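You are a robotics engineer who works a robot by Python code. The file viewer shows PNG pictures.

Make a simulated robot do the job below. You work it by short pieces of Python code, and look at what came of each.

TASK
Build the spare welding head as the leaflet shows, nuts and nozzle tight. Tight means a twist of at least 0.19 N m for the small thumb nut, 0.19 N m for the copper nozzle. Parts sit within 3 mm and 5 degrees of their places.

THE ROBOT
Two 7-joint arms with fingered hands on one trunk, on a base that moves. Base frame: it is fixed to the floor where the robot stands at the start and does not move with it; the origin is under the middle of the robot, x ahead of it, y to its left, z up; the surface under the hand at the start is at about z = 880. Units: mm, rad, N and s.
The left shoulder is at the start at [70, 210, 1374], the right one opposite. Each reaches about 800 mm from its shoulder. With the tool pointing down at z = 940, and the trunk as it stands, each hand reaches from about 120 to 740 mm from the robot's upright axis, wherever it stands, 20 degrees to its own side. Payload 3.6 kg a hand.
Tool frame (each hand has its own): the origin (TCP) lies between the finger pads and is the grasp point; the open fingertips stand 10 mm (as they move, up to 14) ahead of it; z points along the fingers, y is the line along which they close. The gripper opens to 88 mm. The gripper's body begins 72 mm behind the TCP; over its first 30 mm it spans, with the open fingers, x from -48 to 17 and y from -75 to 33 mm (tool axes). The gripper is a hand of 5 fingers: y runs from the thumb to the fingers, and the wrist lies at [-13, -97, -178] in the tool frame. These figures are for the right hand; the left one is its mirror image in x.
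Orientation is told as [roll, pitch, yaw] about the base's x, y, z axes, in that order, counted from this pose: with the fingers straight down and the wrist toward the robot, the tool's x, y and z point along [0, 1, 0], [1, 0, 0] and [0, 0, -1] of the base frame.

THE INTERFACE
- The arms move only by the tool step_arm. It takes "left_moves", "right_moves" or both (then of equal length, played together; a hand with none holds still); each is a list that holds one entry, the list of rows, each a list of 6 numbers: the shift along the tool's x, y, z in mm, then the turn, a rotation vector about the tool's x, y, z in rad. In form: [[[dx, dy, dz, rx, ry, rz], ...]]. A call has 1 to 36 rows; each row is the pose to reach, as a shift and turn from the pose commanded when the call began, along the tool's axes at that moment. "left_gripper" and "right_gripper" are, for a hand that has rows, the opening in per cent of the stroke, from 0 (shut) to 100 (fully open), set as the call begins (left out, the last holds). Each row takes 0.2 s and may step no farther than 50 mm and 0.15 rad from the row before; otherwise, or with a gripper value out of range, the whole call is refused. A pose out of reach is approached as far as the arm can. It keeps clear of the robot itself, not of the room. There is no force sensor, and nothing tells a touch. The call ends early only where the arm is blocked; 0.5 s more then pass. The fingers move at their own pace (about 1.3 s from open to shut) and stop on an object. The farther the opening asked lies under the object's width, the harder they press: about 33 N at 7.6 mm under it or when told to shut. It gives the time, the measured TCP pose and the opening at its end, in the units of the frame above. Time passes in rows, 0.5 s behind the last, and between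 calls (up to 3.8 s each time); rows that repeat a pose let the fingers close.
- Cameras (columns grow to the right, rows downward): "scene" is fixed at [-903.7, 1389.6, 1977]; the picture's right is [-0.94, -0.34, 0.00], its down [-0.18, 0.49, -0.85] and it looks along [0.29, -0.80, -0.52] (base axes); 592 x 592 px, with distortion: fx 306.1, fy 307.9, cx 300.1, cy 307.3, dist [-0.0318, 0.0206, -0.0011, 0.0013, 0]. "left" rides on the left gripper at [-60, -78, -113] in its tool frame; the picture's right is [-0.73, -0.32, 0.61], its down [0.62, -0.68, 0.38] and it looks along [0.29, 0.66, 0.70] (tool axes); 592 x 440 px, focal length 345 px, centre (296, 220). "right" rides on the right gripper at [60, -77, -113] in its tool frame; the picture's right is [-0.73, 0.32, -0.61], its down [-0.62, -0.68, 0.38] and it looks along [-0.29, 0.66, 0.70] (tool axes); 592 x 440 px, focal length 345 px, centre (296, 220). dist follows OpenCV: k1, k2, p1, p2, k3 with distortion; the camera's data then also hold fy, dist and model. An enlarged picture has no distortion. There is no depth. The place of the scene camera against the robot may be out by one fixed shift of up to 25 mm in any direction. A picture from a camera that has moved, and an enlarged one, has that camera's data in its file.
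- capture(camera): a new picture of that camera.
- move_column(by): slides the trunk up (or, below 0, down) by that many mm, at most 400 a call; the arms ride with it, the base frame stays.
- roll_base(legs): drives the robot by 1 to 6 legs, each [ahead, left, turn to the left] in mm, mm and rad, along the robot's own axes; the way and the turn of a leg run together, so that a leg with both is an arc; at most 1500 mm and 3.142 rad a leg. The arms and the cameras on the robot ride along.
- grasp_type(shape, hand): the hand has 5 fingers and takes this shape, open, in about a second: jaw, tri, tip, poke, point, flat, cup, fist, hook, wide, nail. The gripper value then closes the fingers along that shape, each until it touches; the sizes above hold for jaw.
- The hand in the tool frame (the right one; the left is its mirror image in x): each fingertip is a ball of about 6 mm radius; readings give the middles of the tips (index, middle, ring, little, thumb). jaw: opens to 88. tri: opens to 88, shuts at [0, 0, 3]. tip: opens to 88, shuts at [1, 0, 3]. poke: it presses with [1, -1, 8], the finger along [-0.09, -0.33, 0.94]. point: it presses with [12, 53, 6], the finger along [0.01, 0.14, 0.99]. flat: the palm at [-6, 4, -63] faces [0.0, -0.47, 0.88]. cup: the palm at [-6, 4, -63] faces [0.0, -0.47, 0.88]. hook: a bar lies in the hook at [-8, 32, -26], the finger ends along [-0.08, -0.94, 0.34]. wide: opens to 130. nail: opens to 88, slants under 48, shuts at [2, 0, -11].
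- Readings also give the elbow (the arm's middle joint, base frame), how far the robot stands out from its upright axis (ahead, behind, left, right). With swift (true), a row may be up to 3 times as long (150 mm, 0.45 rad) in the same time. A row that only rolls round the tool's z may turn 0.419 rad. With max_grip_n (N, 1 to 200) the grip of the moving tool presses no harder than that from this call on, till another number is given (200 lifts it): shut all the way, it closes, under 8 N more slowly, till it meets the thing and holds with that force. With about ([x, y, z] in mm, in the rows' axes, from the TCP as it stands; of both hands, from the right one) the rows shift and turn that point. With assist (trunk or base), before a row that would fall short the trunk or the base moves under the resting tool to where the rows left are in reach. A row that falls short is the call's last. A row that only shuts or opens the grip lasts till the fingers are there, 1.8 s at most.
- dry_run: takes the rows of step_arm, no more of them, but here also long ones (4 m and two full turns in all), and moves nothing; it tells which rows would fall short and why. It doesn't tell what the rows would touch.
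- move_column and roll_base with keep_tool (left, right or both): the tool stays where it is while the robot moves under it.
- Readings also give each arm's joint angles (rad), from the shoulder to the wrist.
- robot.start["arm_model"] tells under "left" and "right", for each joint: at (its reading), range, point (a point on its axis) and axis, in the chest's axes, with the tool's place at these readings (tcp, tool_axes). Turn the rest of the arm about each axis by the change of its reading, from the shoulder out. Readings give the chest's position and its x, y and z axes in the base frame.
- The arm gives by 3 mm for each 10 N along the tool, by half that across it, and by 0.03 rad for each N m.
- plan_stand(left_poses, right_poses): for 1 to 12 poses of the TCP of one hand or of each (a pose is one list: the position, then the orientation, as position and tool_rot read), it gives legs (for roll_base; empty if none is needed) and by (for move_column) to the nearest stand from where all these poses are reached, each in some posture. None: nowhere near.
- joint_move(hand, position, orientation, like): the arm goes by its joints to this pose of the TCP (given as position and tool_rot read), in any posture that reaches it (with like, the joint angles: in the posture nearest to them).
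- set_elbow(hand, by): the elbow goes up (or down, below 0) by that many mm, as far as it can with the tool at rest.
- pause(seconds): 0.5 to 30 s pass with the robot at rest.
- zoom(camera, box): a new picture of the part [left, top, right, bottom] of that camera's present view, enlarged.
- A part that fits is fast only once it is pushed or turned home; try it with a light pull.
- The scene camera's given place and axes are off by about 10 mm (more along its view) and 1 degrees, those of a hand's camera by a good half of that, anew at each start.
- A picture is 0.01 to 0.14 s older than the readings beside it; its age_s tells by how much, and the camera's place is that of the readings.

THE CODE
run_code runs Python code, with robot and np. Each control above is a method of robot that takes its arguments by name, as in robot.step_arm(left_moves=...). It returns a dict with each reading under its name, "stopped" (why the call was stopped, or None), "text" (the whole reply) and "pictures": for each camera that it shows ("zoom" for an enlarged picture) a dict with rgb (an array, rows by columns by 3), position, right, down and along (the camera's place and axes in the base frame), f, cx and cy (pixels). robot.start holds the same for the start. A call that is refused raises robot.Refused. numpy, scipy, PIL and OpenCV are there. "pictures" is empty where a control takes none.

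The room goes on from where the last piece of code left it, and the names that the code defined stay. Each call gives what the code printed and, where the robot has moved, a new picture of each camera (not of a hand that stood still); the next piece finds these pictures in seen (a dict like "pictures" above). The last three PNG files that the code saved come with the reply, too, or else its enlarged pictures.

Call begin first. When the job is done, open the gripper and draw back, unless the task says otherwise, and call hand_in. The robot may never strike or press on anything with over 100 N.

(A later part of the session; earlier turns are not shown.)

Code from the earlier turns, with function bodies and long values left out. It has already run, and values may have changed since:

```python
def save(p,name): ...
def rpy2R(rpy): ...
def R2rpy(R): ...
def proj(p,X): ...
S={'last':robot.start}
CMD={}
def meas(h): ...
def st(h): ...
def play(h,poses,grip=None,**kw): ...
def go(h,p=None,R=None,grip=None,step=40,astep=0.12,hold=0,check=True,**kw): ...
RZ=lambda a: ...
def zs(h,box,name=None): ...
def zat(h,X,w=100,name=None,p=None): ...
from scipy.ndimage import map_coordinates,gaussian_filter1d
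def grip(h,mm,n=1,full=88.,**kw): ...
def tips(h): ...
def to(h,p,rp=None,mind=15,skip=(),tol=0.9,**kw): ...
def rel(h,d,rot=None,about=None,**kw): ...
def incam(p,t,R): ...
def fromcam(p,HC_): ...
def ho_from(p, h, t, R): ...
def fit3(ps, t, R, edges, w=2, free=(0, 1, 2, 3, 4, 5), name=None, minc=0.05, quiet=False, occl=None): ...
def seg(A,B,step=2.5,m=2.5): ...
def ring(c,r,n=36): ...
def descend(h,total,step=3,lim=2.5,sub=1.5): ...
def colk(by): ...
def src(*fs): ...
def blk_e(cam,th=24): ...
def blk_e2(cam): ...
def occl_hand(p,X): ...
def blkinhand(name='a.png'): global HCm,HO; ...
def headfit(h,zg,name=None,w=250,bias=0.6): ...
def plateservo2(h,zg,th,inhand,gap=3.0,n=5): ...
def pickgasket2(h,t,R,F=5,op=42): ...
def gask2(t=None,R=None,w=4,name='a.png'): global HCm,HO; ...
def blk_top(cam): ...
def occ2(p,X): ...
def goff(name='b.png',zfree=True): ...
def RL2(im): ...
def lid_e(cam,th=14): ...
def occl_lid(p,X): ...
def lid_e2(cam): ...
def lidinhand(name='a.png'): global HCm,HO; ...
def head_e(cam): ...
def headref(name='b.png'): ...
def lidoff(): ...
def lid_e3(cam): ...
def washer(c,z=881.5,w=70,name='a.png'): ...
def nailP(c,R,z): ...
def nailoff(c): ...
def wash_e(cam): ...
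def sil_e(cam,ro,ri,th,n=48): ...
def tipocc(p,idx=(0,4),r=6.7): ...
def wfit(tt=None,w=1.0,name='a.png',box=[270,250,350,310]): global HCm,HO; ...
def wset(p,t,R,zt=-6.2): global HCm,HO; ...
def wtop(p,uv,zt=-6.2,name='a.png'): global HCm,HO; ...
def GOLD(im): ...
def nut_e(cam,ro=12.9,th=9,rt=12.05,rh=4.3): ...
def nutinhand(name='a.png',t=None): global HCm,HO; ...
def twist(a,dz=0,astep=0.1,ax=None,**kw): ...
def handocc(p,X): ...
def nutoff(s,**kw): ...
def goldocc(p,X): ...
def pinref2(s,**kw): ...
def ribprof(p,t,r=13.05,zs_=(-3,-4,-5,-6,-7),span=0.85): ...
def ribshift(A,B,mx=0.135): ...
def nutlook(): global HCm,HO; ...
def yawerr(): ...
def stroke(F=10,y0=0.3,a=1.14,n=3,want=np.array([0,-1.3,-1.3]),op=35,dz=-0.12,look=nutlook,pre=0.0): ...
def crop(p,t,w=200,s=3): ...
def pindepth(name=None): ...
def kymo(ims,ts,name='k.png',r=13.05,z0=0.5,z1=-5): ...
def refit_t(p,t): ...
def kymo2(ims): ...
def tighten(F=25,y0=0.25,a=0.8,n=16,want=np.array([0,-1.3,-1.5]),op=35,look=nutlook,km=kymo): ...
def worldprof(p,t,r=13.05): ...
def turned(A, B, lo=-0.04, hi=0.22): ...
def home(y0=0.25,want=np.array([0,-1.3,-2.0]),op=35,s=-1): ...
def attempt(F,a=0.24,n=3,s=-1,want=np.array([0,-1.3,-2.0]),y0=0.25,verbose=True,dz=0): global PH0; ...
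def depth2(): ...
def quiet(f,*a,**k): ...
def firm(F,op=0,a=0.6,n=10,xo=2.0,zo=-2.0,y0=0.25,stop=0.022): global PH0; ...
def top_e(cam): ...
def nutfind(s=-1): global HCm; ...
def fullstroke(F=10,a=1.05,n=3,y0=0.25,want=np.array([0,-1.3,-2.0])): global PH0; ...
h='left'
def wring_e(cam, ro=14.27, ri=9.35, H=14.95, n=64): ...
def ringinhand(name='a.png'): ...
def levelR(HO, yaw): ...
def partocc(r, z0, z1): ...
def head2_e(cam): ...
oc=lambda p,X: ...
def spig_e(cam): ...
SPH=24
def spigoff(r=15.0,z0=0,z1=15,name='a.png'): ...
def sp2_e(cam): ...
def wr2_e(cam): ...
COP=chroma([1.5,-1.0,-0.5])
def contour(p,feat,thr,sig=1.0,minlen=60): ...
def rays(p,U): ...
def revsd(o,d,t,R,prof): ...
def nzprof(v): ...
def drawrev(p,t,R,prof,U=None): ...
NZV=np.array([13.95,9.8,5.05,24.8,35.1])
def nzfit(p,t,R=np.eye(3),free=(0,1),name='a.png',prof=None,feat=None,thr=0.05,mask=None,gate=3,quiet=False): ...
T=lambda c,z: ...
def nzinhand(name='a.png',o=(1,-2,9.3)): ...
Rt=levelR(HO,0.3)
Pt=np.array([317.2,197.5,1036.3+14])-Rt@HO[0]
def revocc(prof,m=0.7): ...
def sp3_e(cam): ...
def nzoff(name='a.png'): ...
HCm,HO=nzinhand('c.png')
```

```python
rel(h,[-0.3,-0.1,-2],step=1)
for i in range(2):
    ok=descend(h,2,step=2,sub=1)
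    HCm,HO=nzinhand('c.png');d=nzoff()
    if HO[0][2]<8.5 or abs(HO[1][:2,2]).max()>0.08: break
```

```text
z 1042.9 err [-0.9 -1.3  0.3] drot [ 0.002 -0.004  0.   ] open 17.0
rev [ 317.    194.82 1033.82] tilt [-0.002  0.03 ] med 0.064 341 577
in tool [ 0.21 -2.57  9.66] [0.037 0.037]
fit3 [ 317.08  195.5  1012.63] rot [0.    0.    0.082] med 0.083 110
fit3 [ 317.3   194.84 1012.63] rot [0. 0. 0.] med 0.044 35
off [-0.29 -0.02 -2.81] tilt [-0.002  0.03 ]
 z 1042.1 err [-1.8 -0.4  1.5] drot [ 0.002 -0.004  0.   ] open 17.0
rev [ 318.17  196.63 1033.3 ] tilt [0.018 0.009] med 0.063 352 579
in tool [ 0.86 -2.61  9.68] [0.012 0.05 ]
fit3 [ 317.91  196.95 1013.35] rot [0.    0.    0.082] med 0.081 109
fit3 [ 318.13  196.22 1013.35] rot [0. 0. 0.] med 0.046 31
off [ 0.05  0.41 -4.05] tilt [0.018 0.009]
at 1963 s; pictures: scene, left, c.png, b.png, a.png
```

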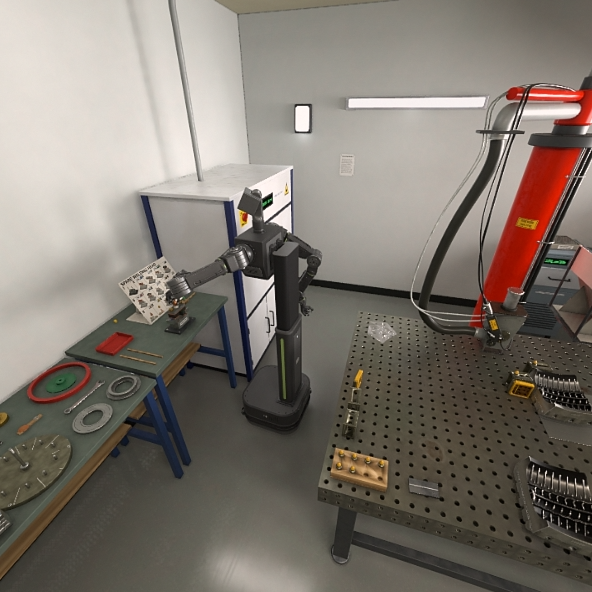

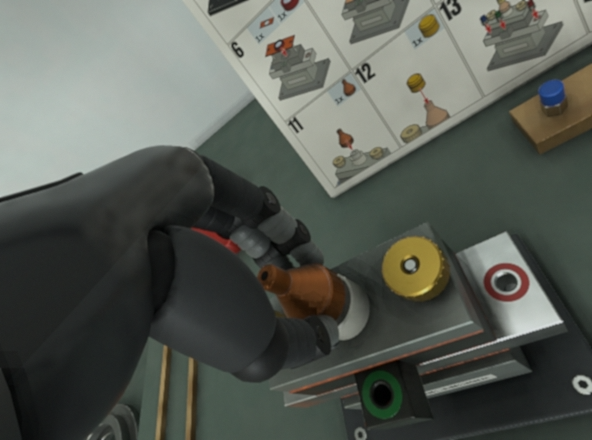

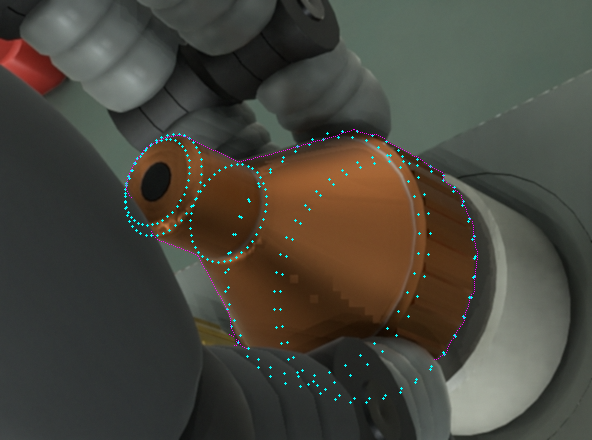

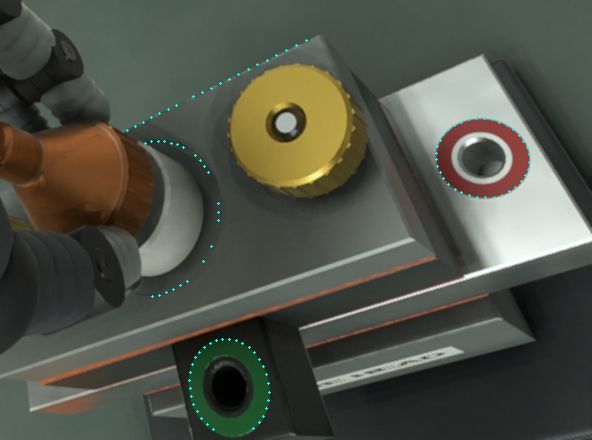

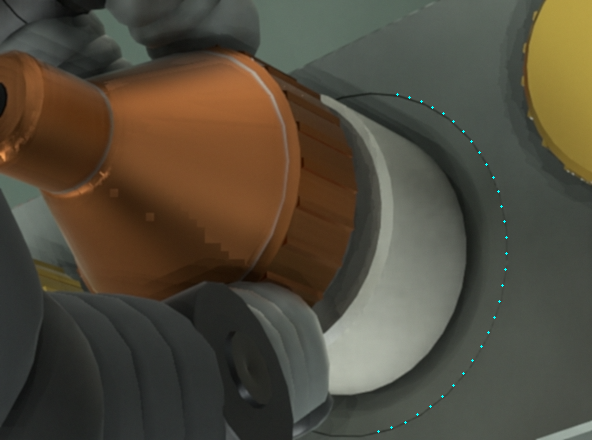

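```python
ok=descend(h,2,step=2,sub=1)
HCm,HO=nzinhand('c.png');d=nzoff();print(tips(h).tolist())
```

```text
z 1040.2 err [-1.4 -1.1  1.6] drot [ 0.004 -0.006 -0.002] open 17.4
rev [ 317.72  195.89 1031.52] tilt [0.018 0.009] med 0.059 348 581
in tool [ 0.91 -2.8   9.06] [0.012 0.051]
fit3 [ 317.46  196.3  1011.54] rot [0.    0.    0.082] med 0.093 111
fit3 [ 317.66  195.5  1011.54] rot [0. 0. 0.] med 0.039 31
off [ 0.06  0.38 -4.02] tilt [0.018 0.009]
[[-7.7, 14.3, 2.9], [8.6, 14.3, 3.8], [22.0, -3.5, -54.8], [31.0, -3.9, -59.4], [0.6, -17.8, 2.8]]
at 1964 s; pictures: scene, c.png, b.png, a.png
```

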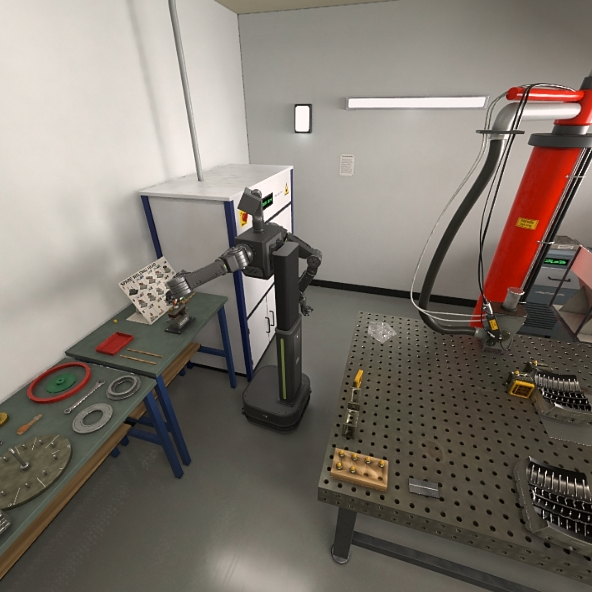

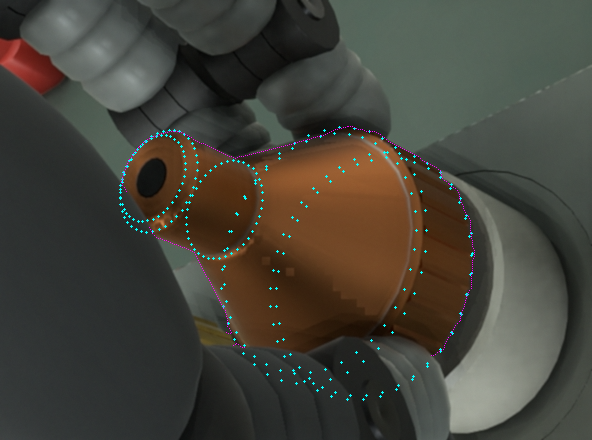

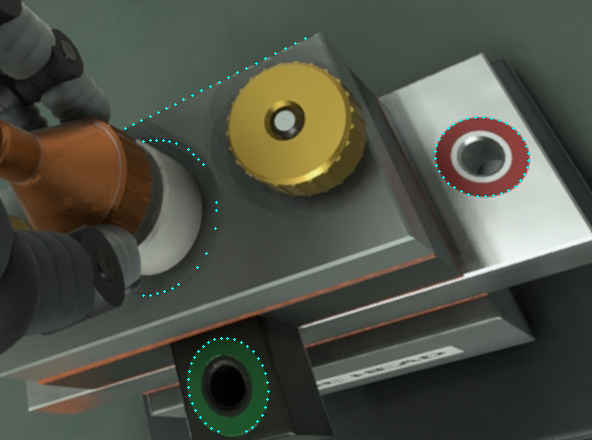

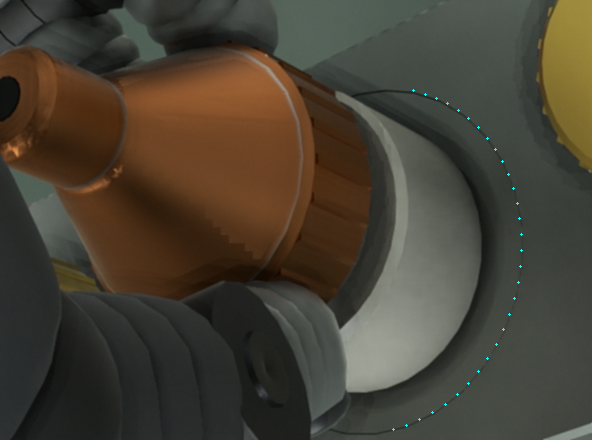

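```python
ax=CMD[h][0]+CMD[h][1]@HO[0]
for i in range(3):
    twist(-0.36,dz=-0.05,ax=ax,astep=0.09);print(S['last']['left_opening'],yawerr(),(meas(h)[0]-CMD[h][0]).round(1),tips(h)[[0,1,4]].tolist())
HCm,HO=nzinhand('c.png');d=nzoff()
```

```text
17.4 0.0032 [-1.  -0.3  1.5] [[-7.7, 14.3, 2.9], [8.6, 14.3, 3.8], [-1.1, -18.3, 3.1]]
17.4 0.0042 [-1.   1.   2.7] [[-7.7, 14.3, 2.9], [8.6, 14.3, 3.8], [-1.1, -18.3, 3.1]]
16.4 0.0002 [-0.1  0.5  2.4] [[-7.5, 12.9, 3.9], [6.9, 14.2, 3.1], [1.7, -18.1, 3.2]]
rev [ 317.15  198.36 1031.06] tilt [ 0.021 -0.014] med 0.079 332 614
in tool [ 1.81 -3.15  8.95] [0.015 0.054]
fit3 [ 315.57  199.24 1014.32] rot [0.    0.    0.082] med 0.074 70
fit3 [ 315.13  198.79 1014.32] rot [0. 0. 0.] med 0.044 29
off [ 2.02 -0.44 -7.26] tilt [ 0.021 -0.014]
at 1968 s; pictures: scene, left, c.png, b.png, a.png
```

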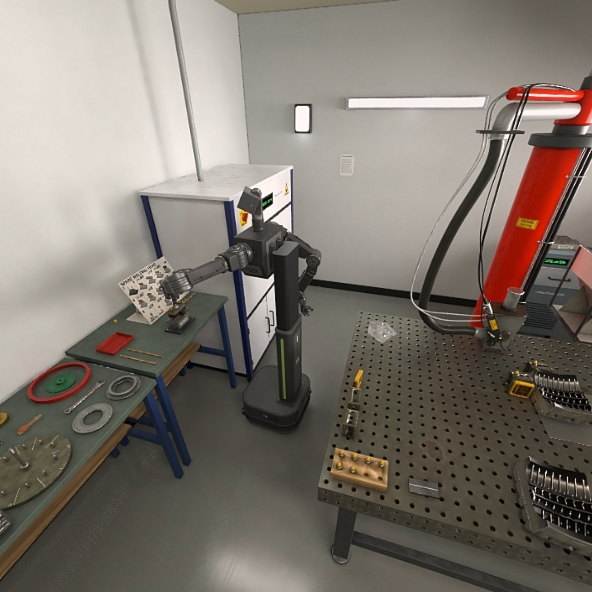

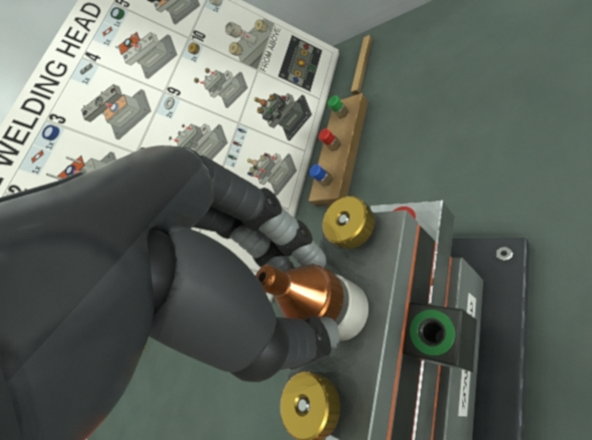

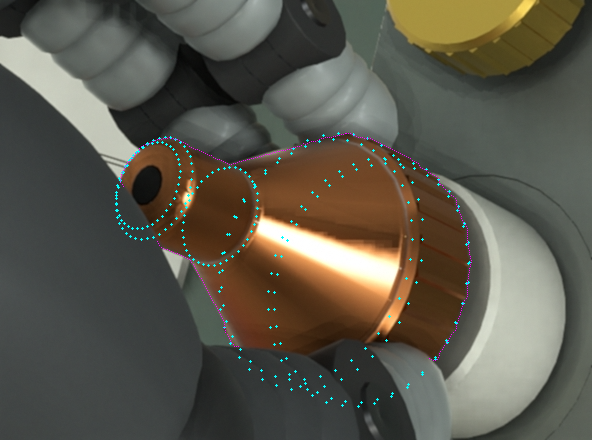

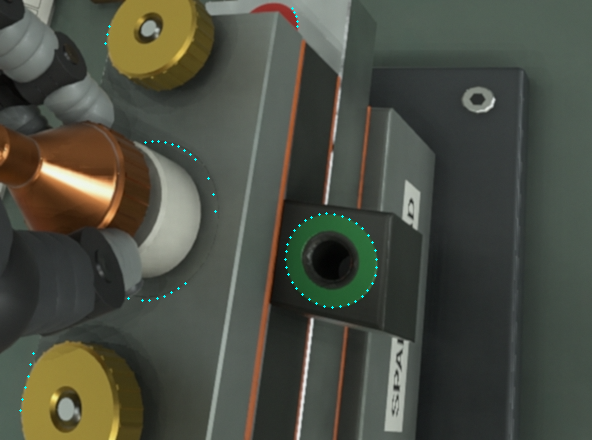

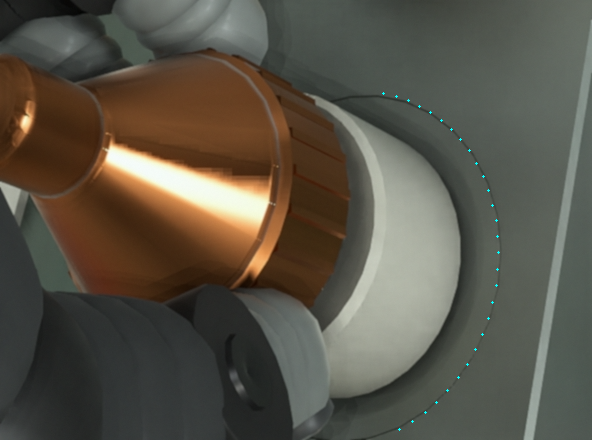

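```python
NZXY=np.array([317.3,197.0]);NZ={'z':1031.5}
def nzsee(name='c.png'):
    global HO,HCm
    z=zs(h,[225,230,385,349]);t0=np.r_[NZXY,NZ['z']]
    t,R=nzfit(z,t0,np.eye(3),free=(0,1),name=None,gate=4,quiet=True)
    t,R=nzfit(z,t,np.eye(3),free=(0,1,2),name=name,gate=1.5,quiet=True)
    HO=ho_from(z,h,t,R);HCm=incam(z,t,R);return z,t
def gapof(z,t):
    u=z['position']-t;a0=np.arctan2(u[1],u[0]);a=a0+np.linspace(-0.1,0.9,40);zz=np.arange(-12,6,0.02);im=z['rgb'].astype(float)
    def prof(F,r):
        return np.mean([map_coordinates(F,(proj(z,t+np.c_[r*np.cos(b)+0*zz,r*np.sin(b)+0*zz,zz])[:,::-1]-.5).T,order=1) for b in a],0)
    c=gaussian_filter1d(prof(COP(im),13.6),6,order=1);zb=zz[c.argmax()]
    L=prof(np.log(im.sum(2)+20),14.27);k=zz<zb-0.3
    return zb,zz,L
grip(h,35,n=3,max_grip_n=200)
ax=np.r_[NZXY,0]
twist(0.4-R2rpy(CMD[h][1])[2],astep=0.145,ax=ax)
p0,R0=CMD[h];go(h,p0+[0,0,0.5],rpy2R([0,0,0.3]),check=False);st(h)
z,t=nzsee();print(t.round(2),HO[0].round(2))
zb,zz,L=gapof(z,t);print(zb,[(round(a,1),round(b,2)) for a,b in zip(zz[::20],L[::20])])
save(z['rgb'],'a.png')
```

```text
left t 1973.0 pos [ 317.6  197.9 1041.4] rpy [0.008, -0.023, 0.699] open 35.2 err [-1.809  0.3    2.46 ] q [1.508, 0.92, -1.986, 1.993, 0.679, -1.414, 2.016]
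[ 317.98  195.92 1031.53] [-34.48  12.64  10.79]
0.0799999999997425 [(np.float64(-12.0), np.float64(5.69)), (np.float64(-11.6), np.float64(5.69)), (np.float64(-11.2), np.float64(5.7)), (np.float64(-10.8), np.float64(5.7)), (np.float64(-10.4), np.float64(5.71)), (np.float64(-10.0), np.float64(5.73)), (np.float64(-9.6), np.float64(5.74)), (np.float64(-9.2), np.float64(5.74)), (np.float64(-8.8), np.float64(5.75)), (np.float64(-8.4), np.float64(5.76)), (np.float64(-8.0), np.float64(5.77)), (np.float64(-7.6), np.float64(5.78)), (np.float64(-7.2), np.float64(5.79)), (np.float64(-6.8), np.float64(5.79)), (np.float64(-6.4), np.float64(5.8)), (np.float64(-6.0), np.float64(5.81)), (np.float64(-5.6), np.float64(5.81)), (np.float64(-5.2), np.float64(5.91)), (np.float64(-4.8), np.float64(6.02)), (np.float64(-4.4), np.float64(6.02)), (np.float64(-4.0), np.float64(5.99)), (np.float64(-3.6), np.float64(5.96)), (np.float64(-3.2), np.float64(5.87)), (np.float64(-2.8), np.float64(5.6)), (np.float64(-2.4), np.float64(5.43)), (np.float64(-2.0), np.float64(5.29)), (np.float64(-1.6), np.float64(5.19)), (np.float64(-1.2), np.float64(5.12)), (np.float64(-0.8), np.float64(5.07)), (np.float64(-0.4), np.float64(5.03)), (np.float64(-0.0), np.float64(4.99)), (np.float64(0.4), np.float64(4.97)), (np.float64(0.8), np.float64(4.95)), (np.float64(1.2), np.float64(5.01)), (np.float64(1.6), np.float64(5.04)), (np.float64(2.0), np.float64(5.07)), (np.float64(2.4), np.float64(5.08)), (np.float64(2.8), np.float64(5.09)), (np.float64(3.2), np.float64(5.09)), (np.float64(3.6), np.float64(5.09)), (np.float64(4.0), np.float64(5.08)), (np.float64(4.4), np.float64(5.09)), (np.float64(4.8), np.float64(5.09)), (np.float64(5.2), np.float64(5.09)), (np.float64(5.6), np.float64(5.09))]
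at 1973 s; pictures: scene, left, c.png, a.png
```

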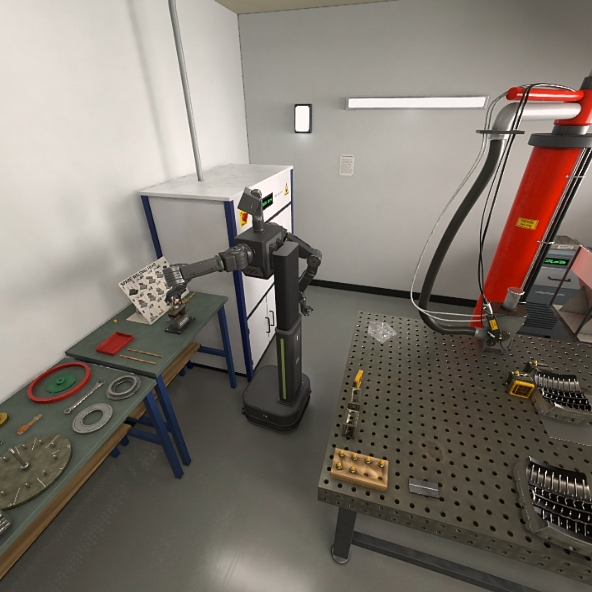

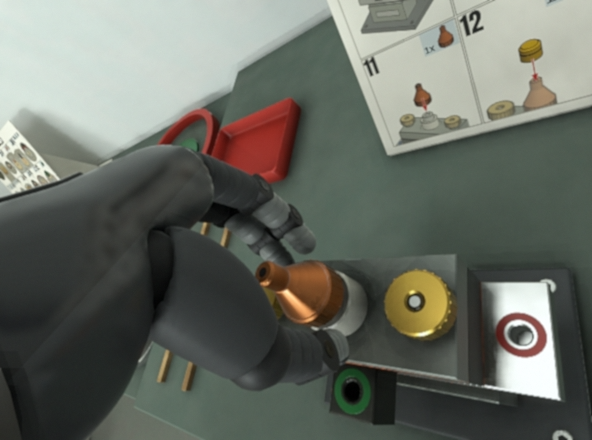

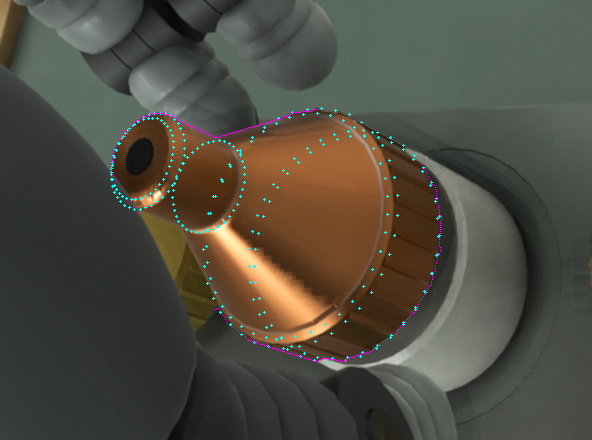

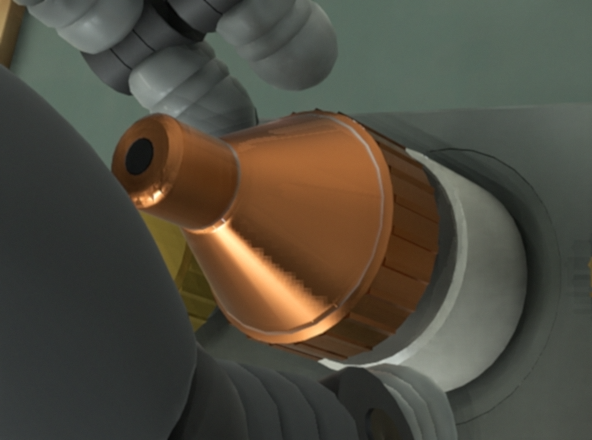

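```python
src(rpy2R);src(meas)
import dis
used=set()
for k,v in list(globals().items()):
    if callable(v) and hasattr(v,'__code__'):
        def walk(c):
            for i in dis.get_instructions(c):
                if i.opname=='LOAD_GLOBAL': used.add(i.argval)
            for cc_ in c.co_consts:
                if hasattr(cc_,'co_code'): walk(cc_)
        if v.__code__.co_filename.startswith('code'): walk(v.__code__)
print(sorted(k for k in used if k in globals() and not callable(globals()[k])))
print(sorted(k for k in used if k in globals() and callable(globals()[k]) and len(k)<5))
print(R0)
```

```text
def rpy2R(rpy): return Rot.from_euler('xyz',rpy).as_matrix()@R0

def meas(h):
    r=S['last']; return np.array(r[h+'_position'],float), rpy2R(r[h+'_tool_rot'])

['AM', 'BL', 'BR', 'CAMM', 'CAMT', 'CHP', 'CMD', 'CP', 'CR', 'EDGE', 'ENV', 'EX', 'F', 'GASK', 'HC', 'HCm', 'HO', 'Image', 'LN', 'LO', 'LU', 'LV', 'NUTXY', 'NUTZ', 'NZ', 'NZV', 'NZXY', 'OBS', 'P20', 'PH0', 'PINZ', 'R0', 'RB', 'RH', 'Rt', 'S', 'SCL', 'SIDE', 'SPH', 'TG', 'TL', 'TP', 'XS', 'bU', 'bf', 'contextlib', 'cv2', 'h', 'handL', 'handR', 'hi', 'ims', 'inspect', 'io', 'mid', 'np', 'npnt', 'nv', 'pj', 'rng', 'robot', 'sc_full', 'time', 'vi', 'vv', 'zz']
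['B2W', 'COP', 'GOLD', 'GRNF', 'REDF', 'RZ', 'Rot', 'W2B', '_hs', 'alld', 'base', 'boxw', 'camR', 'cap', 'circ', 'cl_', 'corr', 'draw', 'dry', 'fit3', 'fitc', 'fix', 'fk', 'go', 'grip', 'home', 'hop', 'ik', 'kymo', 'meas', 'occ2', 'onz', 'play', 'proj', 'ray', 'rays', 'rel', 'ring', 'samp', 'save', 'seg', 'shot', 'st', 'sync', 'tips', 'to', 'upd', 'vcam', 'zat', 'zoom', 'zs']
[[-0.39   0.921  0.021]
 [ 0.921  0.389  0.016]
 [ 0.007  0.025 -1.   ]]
at 1973 s; pictures: none, as the robot has not moved
```

```python
R0=np.array([[0.,1,0],[1,0,0],[0,0,-1]])
print(R2rpy(CMD[h][1]),R2rpy(meas(h)[1]))
go(h,CMD[h][0],rpy2R([0,0,0.3]),check=False);st(h)
def gapof(z,t):
    u=z['position']-t;a0=np.arctan2(u[1],u[0]);a=a0+np.linspace(0.1,0.9,40);zz_=np.arange(-9,6,0.02);im=z['rgb'].astype(float)
    def prof(F,r):
        return np.mean([map_coordinates(F,(proj(z,t+np.c_[r*np.cos(b)+0*zz_,r*np.sin(b)+0*zz_,zz_])[:,::-1]-.5).T,order=1) for b in a],0)
    c=gaussian_filter1d(prof(COP(im),13.6),6,order=1);zb=zz_[c.argmax()]
    L=gaussian_filter1d(prof(np.log(im.sum(2)+20),14.27),5,order=1);k=(zz_<zb-0.3)&(zz_>-7);zr=zz_[k][L[k].argmax()]
    return round(float(zb-zr-0.75),2)
z,t=nzsee();print(t.round(2),HO[0].round(2),gapof(z,t))
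save(z['rgb'],'a.png')
```

```text
[ 0.007 -0.025  0.7  ] [ 0.008 -0.023  0.699]
left t 1974.3 pos [ 318.3  197.5 1040.5] rpy [0.003, -0.005, 0.3] open 35.2 err [-1.109 -0.1    1.56 ] q [1.576, 1.033, -2.073, 2.032, 0.607, -1.096, 1.686]
[ 316.65  196.46 1033.11] [ 0.72 -1.41  7.45] 4.53
at 1974 s; pictures: scene, left, c.png, a.png
```

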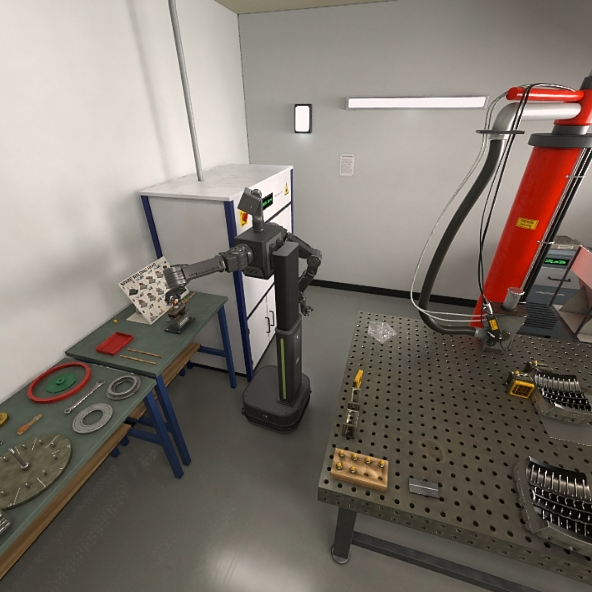

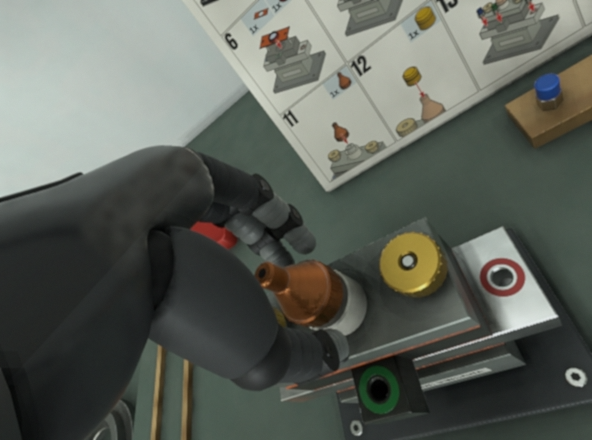

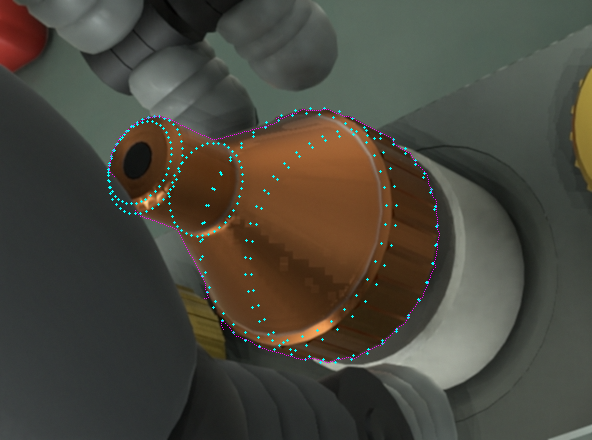

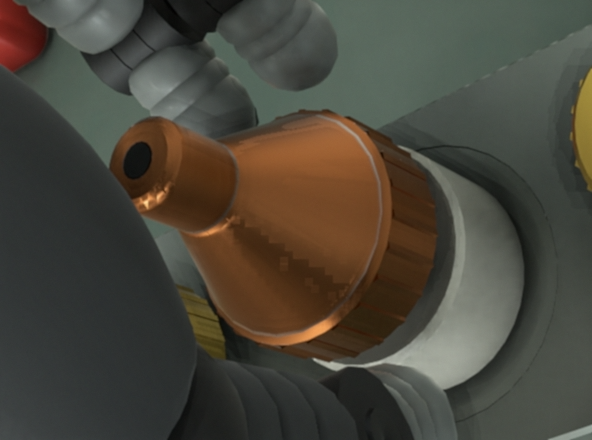

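```python
def nzsee(name='c.png'):
    global HO,HCm
    z=zs(h,[225,230,385,349]);t0=np.r_[NZXY,NZ['z']]
    t1,R=nzfit(z,t0,np.eye(3),free=(0,1),name=None,gate=4,quiet=True)
    t2,R=nzfit(z,t1,np.eye(3),free=(0,1,2),name=name,gate=1.5,quiet=True)
    t=(t1+t2)/2;HO=ho_from(z,h,t,R);HCm=incam(z,t,R);return z,t
def nzprofile(p,t,r=13.8):
    u=p['position']-t;a0=np.arctan2(u[1],u[0]);a=np.arange(-np.pi*2,np.pi*2,0.002);a=a[(a>a0-0.45)&(a<a0+1.0)]
    g=np.log(p['rgb'].astype(float).sum(2)+10);pr=0
    for z_ in (2,3,4,5,6,7,8):
        uv=proj(p,t+np.c_[r*np.cos(a),r*np.sin(a),0*a+z_]);pr=pr+map_coordinates(g,[uv[:,1]-.5,uv[:,0]-.5],order=1)
    return a,gaussian_filter1d(pr,2)-gaussian_filter1d(pr,20)
NWANT=np.array([1.1,-1.7,8.4])
def nzhome(y0=0.3,want=None,op=35):
    want=NWANT if want is None else want
    grip(h,op,n=3,max_grip_n=200);ax=np.r_[NZXY,0]
    twist(y0+0.1-R2rpy(CMD[h][1])[2],astep=0.145,ax=ax);twist(-0.1,ax=ax)
    for k in range(4):
        z,t=nzsee();d=z['R']@(HO[0]-want)
        if (np.linalg.norm(d[:2])<0.65 and abs(d[2])<0.7) or k==3: break
        if np.linalg.norm(d)>5: raise RuntimeError('far off '+str(d))
        rel(h,d*0.75,step=2)
    g=gapof(z,t);NZ['z']=1027.2+max(0,g);NZ['g']=g;NZ['pic']=z
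    return nzprofile(z,t),g
def nzstroke(F=10,a=1.1,n=3,dz=-0.15,op=0):
    ax=CMD[h][0]+CMD[h][1]@HO[0];ho=HO[0].round(1)
    play(h,[CMD[h]]*3,grip=op/0.88,max_grip_n=F);log=[]
    for i in range(n):
        twist(-a/n,ax=ax,astep=0.1,dz=dz/n);T=tips(h);log.append((S['last']['left_opening'],yawerr(),float(T[4,0])))
        if S['last']['left_opening']<11 or T[4,0]>4.2: break
    B,g=quiet(nzhome);r=turned(NZ['ph'],B);NZ['ph']=B
    print('t',S['last']['t'],'F',F,ho,log,'turned',r[0],float(r[1]),'gap',g);return r,g
NZ['ph'],g=nzhome();print(g,HO[0].round(1))
for i in range(4): nzstroke()
save(NZ['pic']['rgb'],'a.png')
```

```text
4.55 [ 0.9 -1.4  7.9]
t 1989.7 F 10 [ 0.9 -1.4  7.9] [(19.8, 0.0037, -0.9), (20.1, 0.0003, 1.6), (19.8, -0.003, 1.5)] turned 0.058 0.86 gap 4.29
t 2002.3 F 10 [ 1.3 -1.1  8.9] [(19.8, -0.0033, 0.2), (19.8, 0.0043, 0.2), (19.7, 0.003, 0.2)] turned 0.026 0.77 gap 4.03
t 2015.2 F 10 [ 0.8 -1.4  8.8] [(19.9, 0.0027, -0.7), (19.8, 0.0013, -0.3), (21.1, -0.0, -0.3)] turned 0.0 0.63 gap 3.81
t 2028.8 F 10 [ 1.1 -1.7  8.5] [(20.9, -0.0013, -1.0), (21.1, -0.0027, -0.2), (21.4, -0.003, -0.2)] turned -0.036 0.38 gap 3.51
at 2029 s; pictures: scene, c.png, a.png
```

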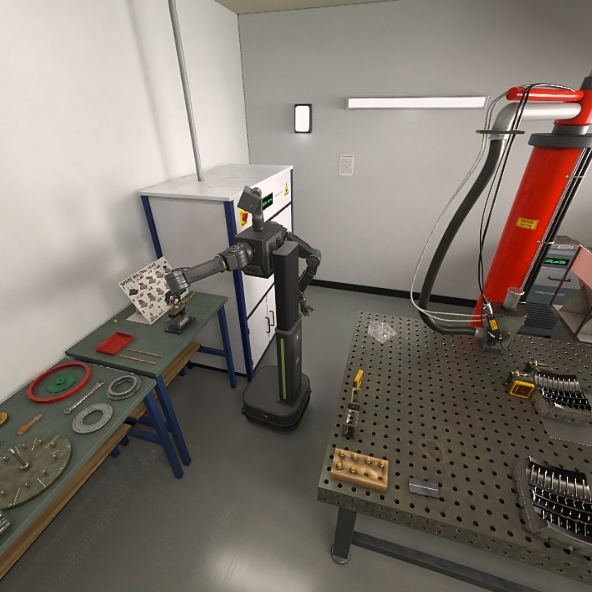

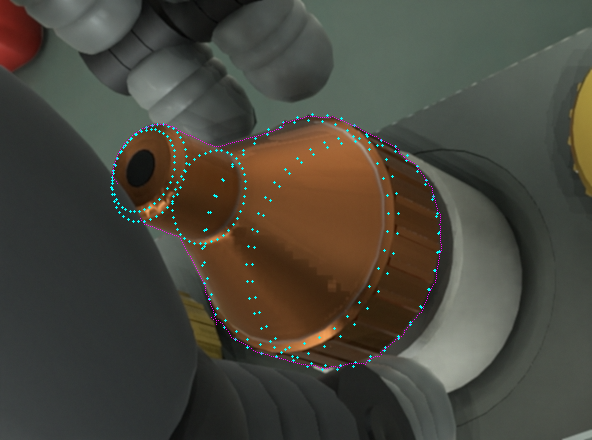

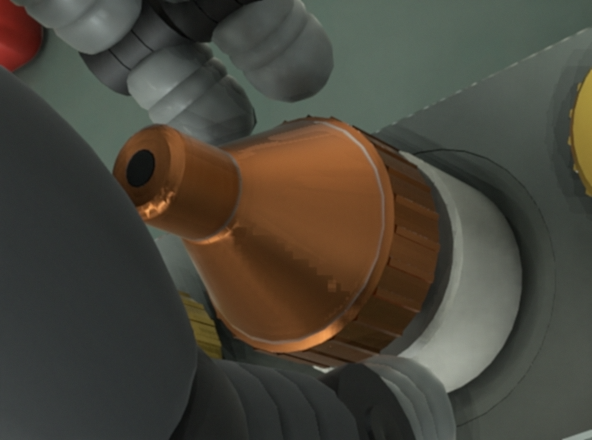

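```python
for i in range(8): nzstroke(dz=-0.25)
save(NZ['pic']['rgb'],'a.png')
```

```text
t 2041.8 F 10 [ 0.6 -2.1  8. ] [(17.1, 0.0007, -0.3), (18.4, 0.0003, 1.6), (18.0, -0.0, 1.6)] turned 0.038 0.8 gap 3.23
t 2053.8 F 10 [ 1.  -1.5  8.1] [(17.1, 0.0017, -0.7), (18.4, 0.0033, -1.0), (19.8, 0.001, 0.0)] turned -0.028 0.55 gap 3.01
t 2065.6 F 10 [ 1.  -2.   8.6] [(17.5, 0.0007, -1.9), (17.8, -0.0007, -0.7), (16.8, -0.001, -0.3)] turned 0.004 0.8 gap 2.79
t 2076.8 F 10 [ 1.1 -2.1  8.7] [(18.0, 0.0007, 0.1), (17.8, 0.0043, 0.8), (17.8, -0.002, 1.6)] turned 0.032 0.66 gap 2.51
t 2089.8 F 10 [ 0.5 -1.7  8.1] [(19.5, -0.0063, 0.4), (18.5, 0.0023, 1.2), (19.5, -0.001, 1.5)] turned 0.002 0.68 gap 2.23
t 2102.1 F 10 [ 0.8 -1.5  8.3] [(20.4, -0.0033, 0.9), (19.6, 0.0013, 0.9), (19.6, -0.003, 0.9)] turned 0.002 0.58 gap 1.97
t 2113.6 F 10 [ 1.2 -1.5  8.5] [(19.1, -0.0003, -0.9), (18.2, 0.0013, -0.3), (18.1, -0.004, -0.3)] turned -0.014 0.74 gap 1.75
t 2125.4 F 10 [ 1.4 -1.5  8.2] [(19.2, -0.0003, -1.0), (18.5, 0.0023, -1.0), (18.6, -0.004, -0.2)] turned 0.206 0.29 gap 1.49
at 2125 s; pictures: scene, c.png, a.png
```

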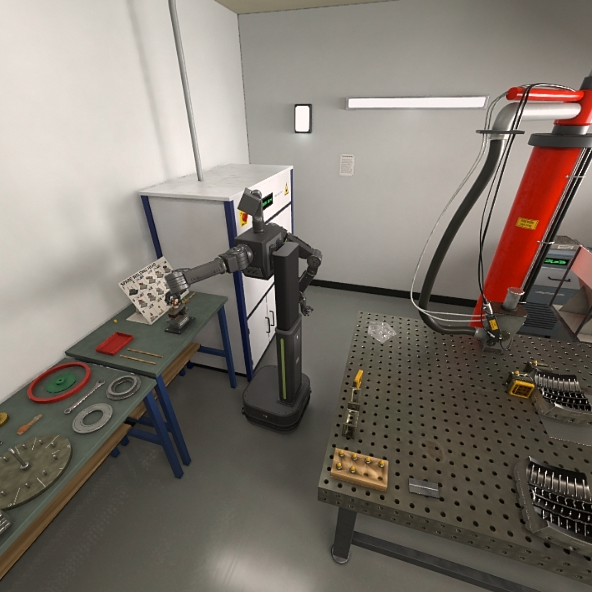

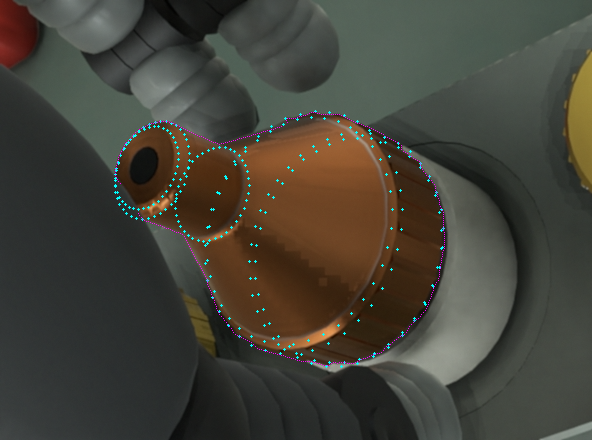

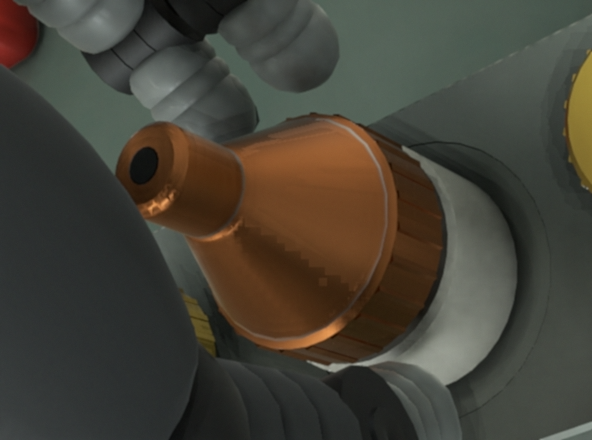

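```python
_gap1=gapof
def gapof(z,t):
    u=z['position']-t;a0=np.arctan2(u[1],u[0]);a=a0+np.linspace(0.1,0.9,40);zz_=np.arange(-20,6,0.02);im=z['rgb'].astype(float)
    def prof(F,r):
        return np.mean([map_coordinates(F,(proj(z,t+np.c_[r*np.cos(b)+0*zz_,r*np.sin(b)+0*zz_,zz_])[:,::-1]-.5).T,order=1) for b in a],0)
    c=gaussian_filter1d(prof(COP(im),13.6),6,order=1);zb=zz_[c.argmax()]
    L=gaussian_filter1d(prof(np.log(im.sum(2)+20),14.2),6,order=1);k=(zz_<zb-12);zr=zz_[k][L[k].argmax()]
    return round(float(zb-zr-G0),2)
G0=0;z,t=nzsee();G0=gapof(z,t)-_gap1(z,t);print(G0)
for i in range(6):
    r,g=nzstroke(F=11,dz=-0.25)
save(NZ['pic']['rgb'],'a.png')
```

```text
15.37
t 2137.2 F 11 [ 0.5 -1.6  8.1] [(19.7, -0.0033, -0.1), (19.7, 0.0023, -0.1), (19.2, -0.004, -0.1)] turned 0.012 0.71 gap 1.17
t 2151.2 F 11 [ 0.7 -2.   7.9] [(18.0, -0.0043, -0.2), (18.0, 0.0043, 0.5), (18.4, -0.004, 2.0)] turned 0.03 0.57 gap 0.97
t 2163.2 F 11 [ 0.5 -1.2  8.1] [(19.6, -0.0063, -1.4), (19.0, 0.0013, -0.4), (19.0, -0.005, 1.6)] turned -0.006 0.73 gap 0.77
t 2174.3 F 11 [ 0.9 -1.2  8.5] [(18.1, -0.0043, -0.1), (16.8, -0.0027, -0.1), (16.8, -0.002, -0.7)] turned 0.174 0.24 gap 0.43
t 2187.0 F 11 [ 0.5 -1.4  8.7] [(16.5, -0.0053, -0.7), (15.9, -0.0017, -2.3), (15.9, -0.002, -2.3)] turned 0.156 0.25 gap -0.43
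t 2199.0 F 11 [ 0.5 -1.5  8.9] [(12.6, 0.0007, -1.8), (13.3, 0.0053, -4.5), (11.4, -0.002, 4.8)] turned -0.022 0.41 gap -0.43
at 2199 s; pictures: scene, c.png, a.png
```

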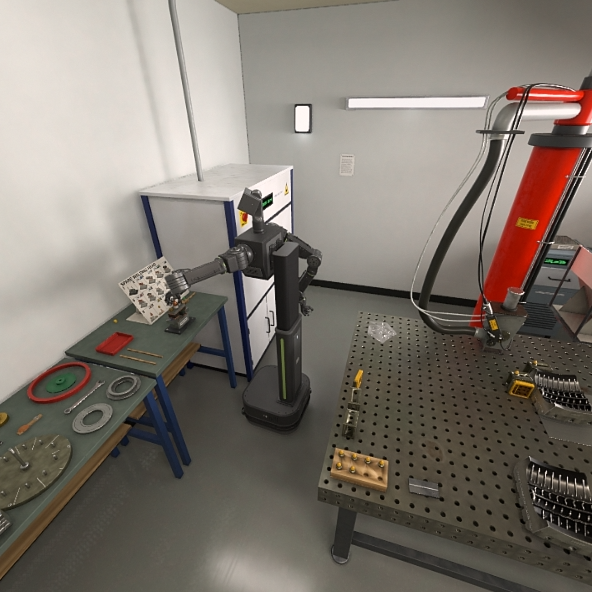

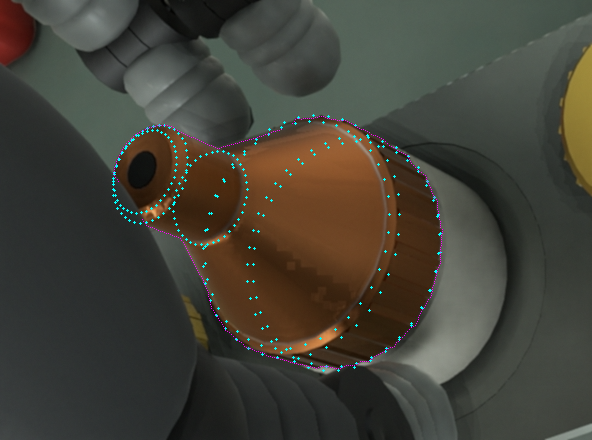

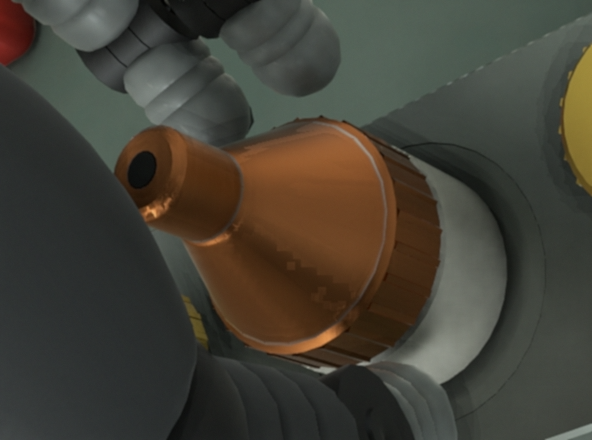

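```python
NWANT=np.array([1.2,-1.6,7.0]);NZ['z']=1027.0
_nzhome=nzhome
B,g=nzhome();print(turned(NZ['ph'],B),g,HO[0].round(1));NZ['ph']=B;st(h)
def nzfirm(F,op=0,a=0.6,n=8,stop=0.022,minop=12):
    ax=CMD[h][0]+CMD[h][1]@HO[0];print('start',HO[0].round(1),yawerr())
    play(h,[CMD[h]]*3,grip=op/0.88,max_grip_n=F);print('closed',S['last']['left_opening'],yawerr(),tips(h)[[0,1,4]].tolist())
    pics=[zs(h,[235,215,395,334])]
    for i in range(n):
        twist(-a/n,ax=ax,astep=0.1);T=tips(h);o=S['last']['left_opening']
        print('  ',o,yawerr(),(meas(h)[0]-CMD[h][0]).round(1),T[[0,1,4]].tolist())
        if o<minop or T[4,0]>4.2 or yawerr()>stop: break
    pics.append(zs(h,[235,215,395,334]));save(np.hstack([q['rgb'] for q in pics]),'g.png')
    B,g=quiet(nzhome);r=turned(NZ['ph'],B);NZ['ph']=B
    print('F',F,'turned',r[0],float(r[1]),'gap',g);return r
nzfirm(11)
save(NZ['pic']['rgb'],'a.png')
```

```text
(0.002, np.float64(0.96)) -0.57 [ 1.3 -1.9  6.3]
left t 2202.1 pos [ 319.5  197.7 1033.6] rpy [-0.001, 0.002, 0.299] open 35.1 err [-1.145  0.429  0.947] q [1.429, 1.059, -1.906, 2.018, 0.593, -1.124, 1.613]
start [ 1.3 -1.9  6.3] -0.001
closed 14.7 -0.001 [[-7.9, 10.4, 3.0], [8.3, 9.2, 2.1], [-1.2, -15.8, 1.9]]
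   13.1 0.003 [-1.5  1.6  1.9] [[-7.9, 10.4, 3.0], [7.6, 9.3, 3.0], [-1.2, -15.8, 1.9]]
   11.3 0.002 [-1.   2.   2.2] [[-7.5, 10.0, 3.5], [8.2, 8.8, 3.4], [-1.8, -15.1, 1.7]]
F 11 turned 0.116 0.77 gap -0.63
at 2210 s; pictures: scene, g.png, c.png, a.png
```

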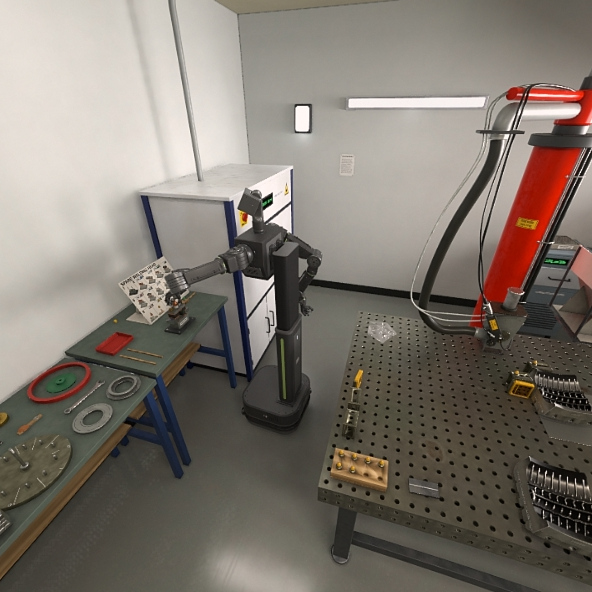

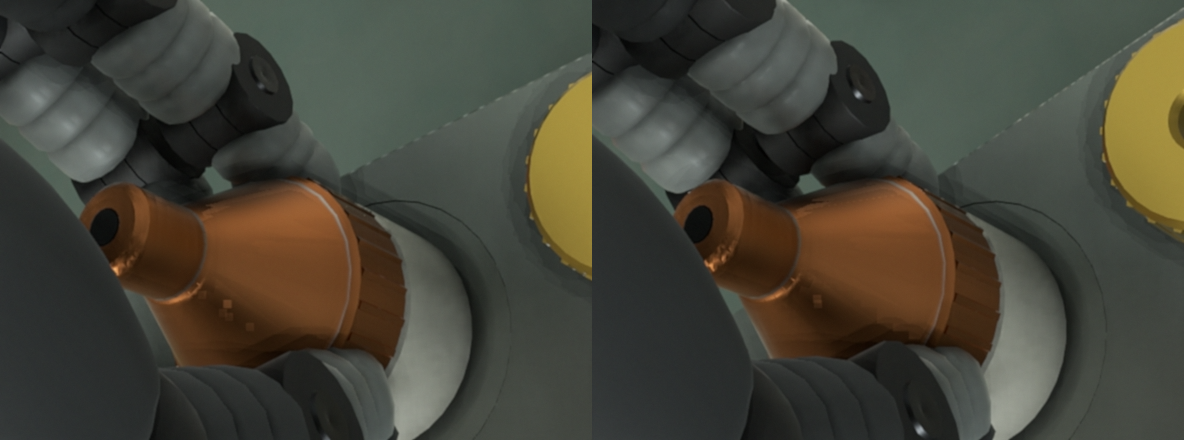

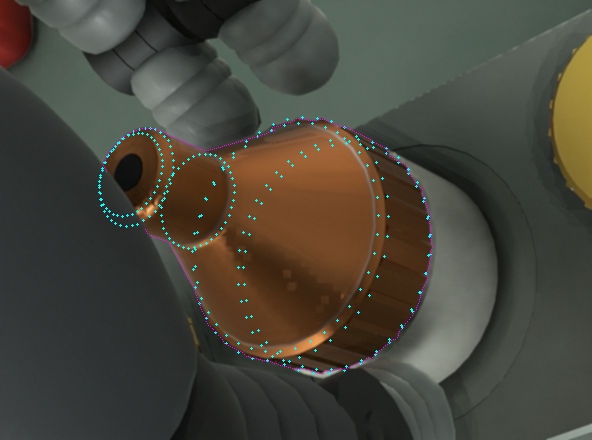

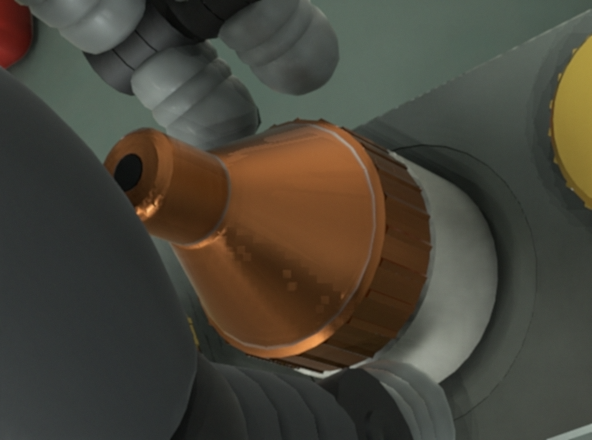

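```python
def probe(F=8):
    ho=HO[0].copy();play(h,[CMD[h]]*3,grip=0,max_grip_n=F);T=tips(h)[[0,1,4]];o=S['last']['left_opening']
    z=zs(h,[235,215,395,334])
    print('ho',ho.round(1),'open',o,'radial',np.linalg.norm(T[:,:2]-ho[:2],axis=1).round(1),'height',(ho[2]-T[:,2]).round(1),'err',(meas(h)[0]-CMD[h][0]).round(1))
    grip(h,35,n=3,max_grip_n=200);return z['rgb']
out=[]
for zz0 in (7.0,9.0,11.0):
    for k in range(3):
        z,t=nzsee(None);d=z['R']@(HO[0]-[1.2,-1.6,zz0])
        if np.linalg.norm(d)<0.8: break
        rel(h,d*0.8,step=2)
    z,t=nzsee(None)
    out.append(probe())
save(np.hstack(out),'a.png')
```

```text
ho [ 1.9 -1.7  7.3] open 12.6 radial [14.6 13.1 13.8] height [4.2 3.7 4.6] err [-3.1  0.4  1.4]
ho [ 1.3 -1.3  9.4] open 19.5 radial [17.7 17.2 16.1] height [6.1 6.6 6.8] err [-2.9 -0.5  1.5]
ho [ 1.  -1.8 11.1] open 18.6 radial [18.3 18.  15.6] height [8.3 7.6 8.7] err [-1.1  0.1  0.1]
at 2224 s; pictures: scene, left, a.png
```

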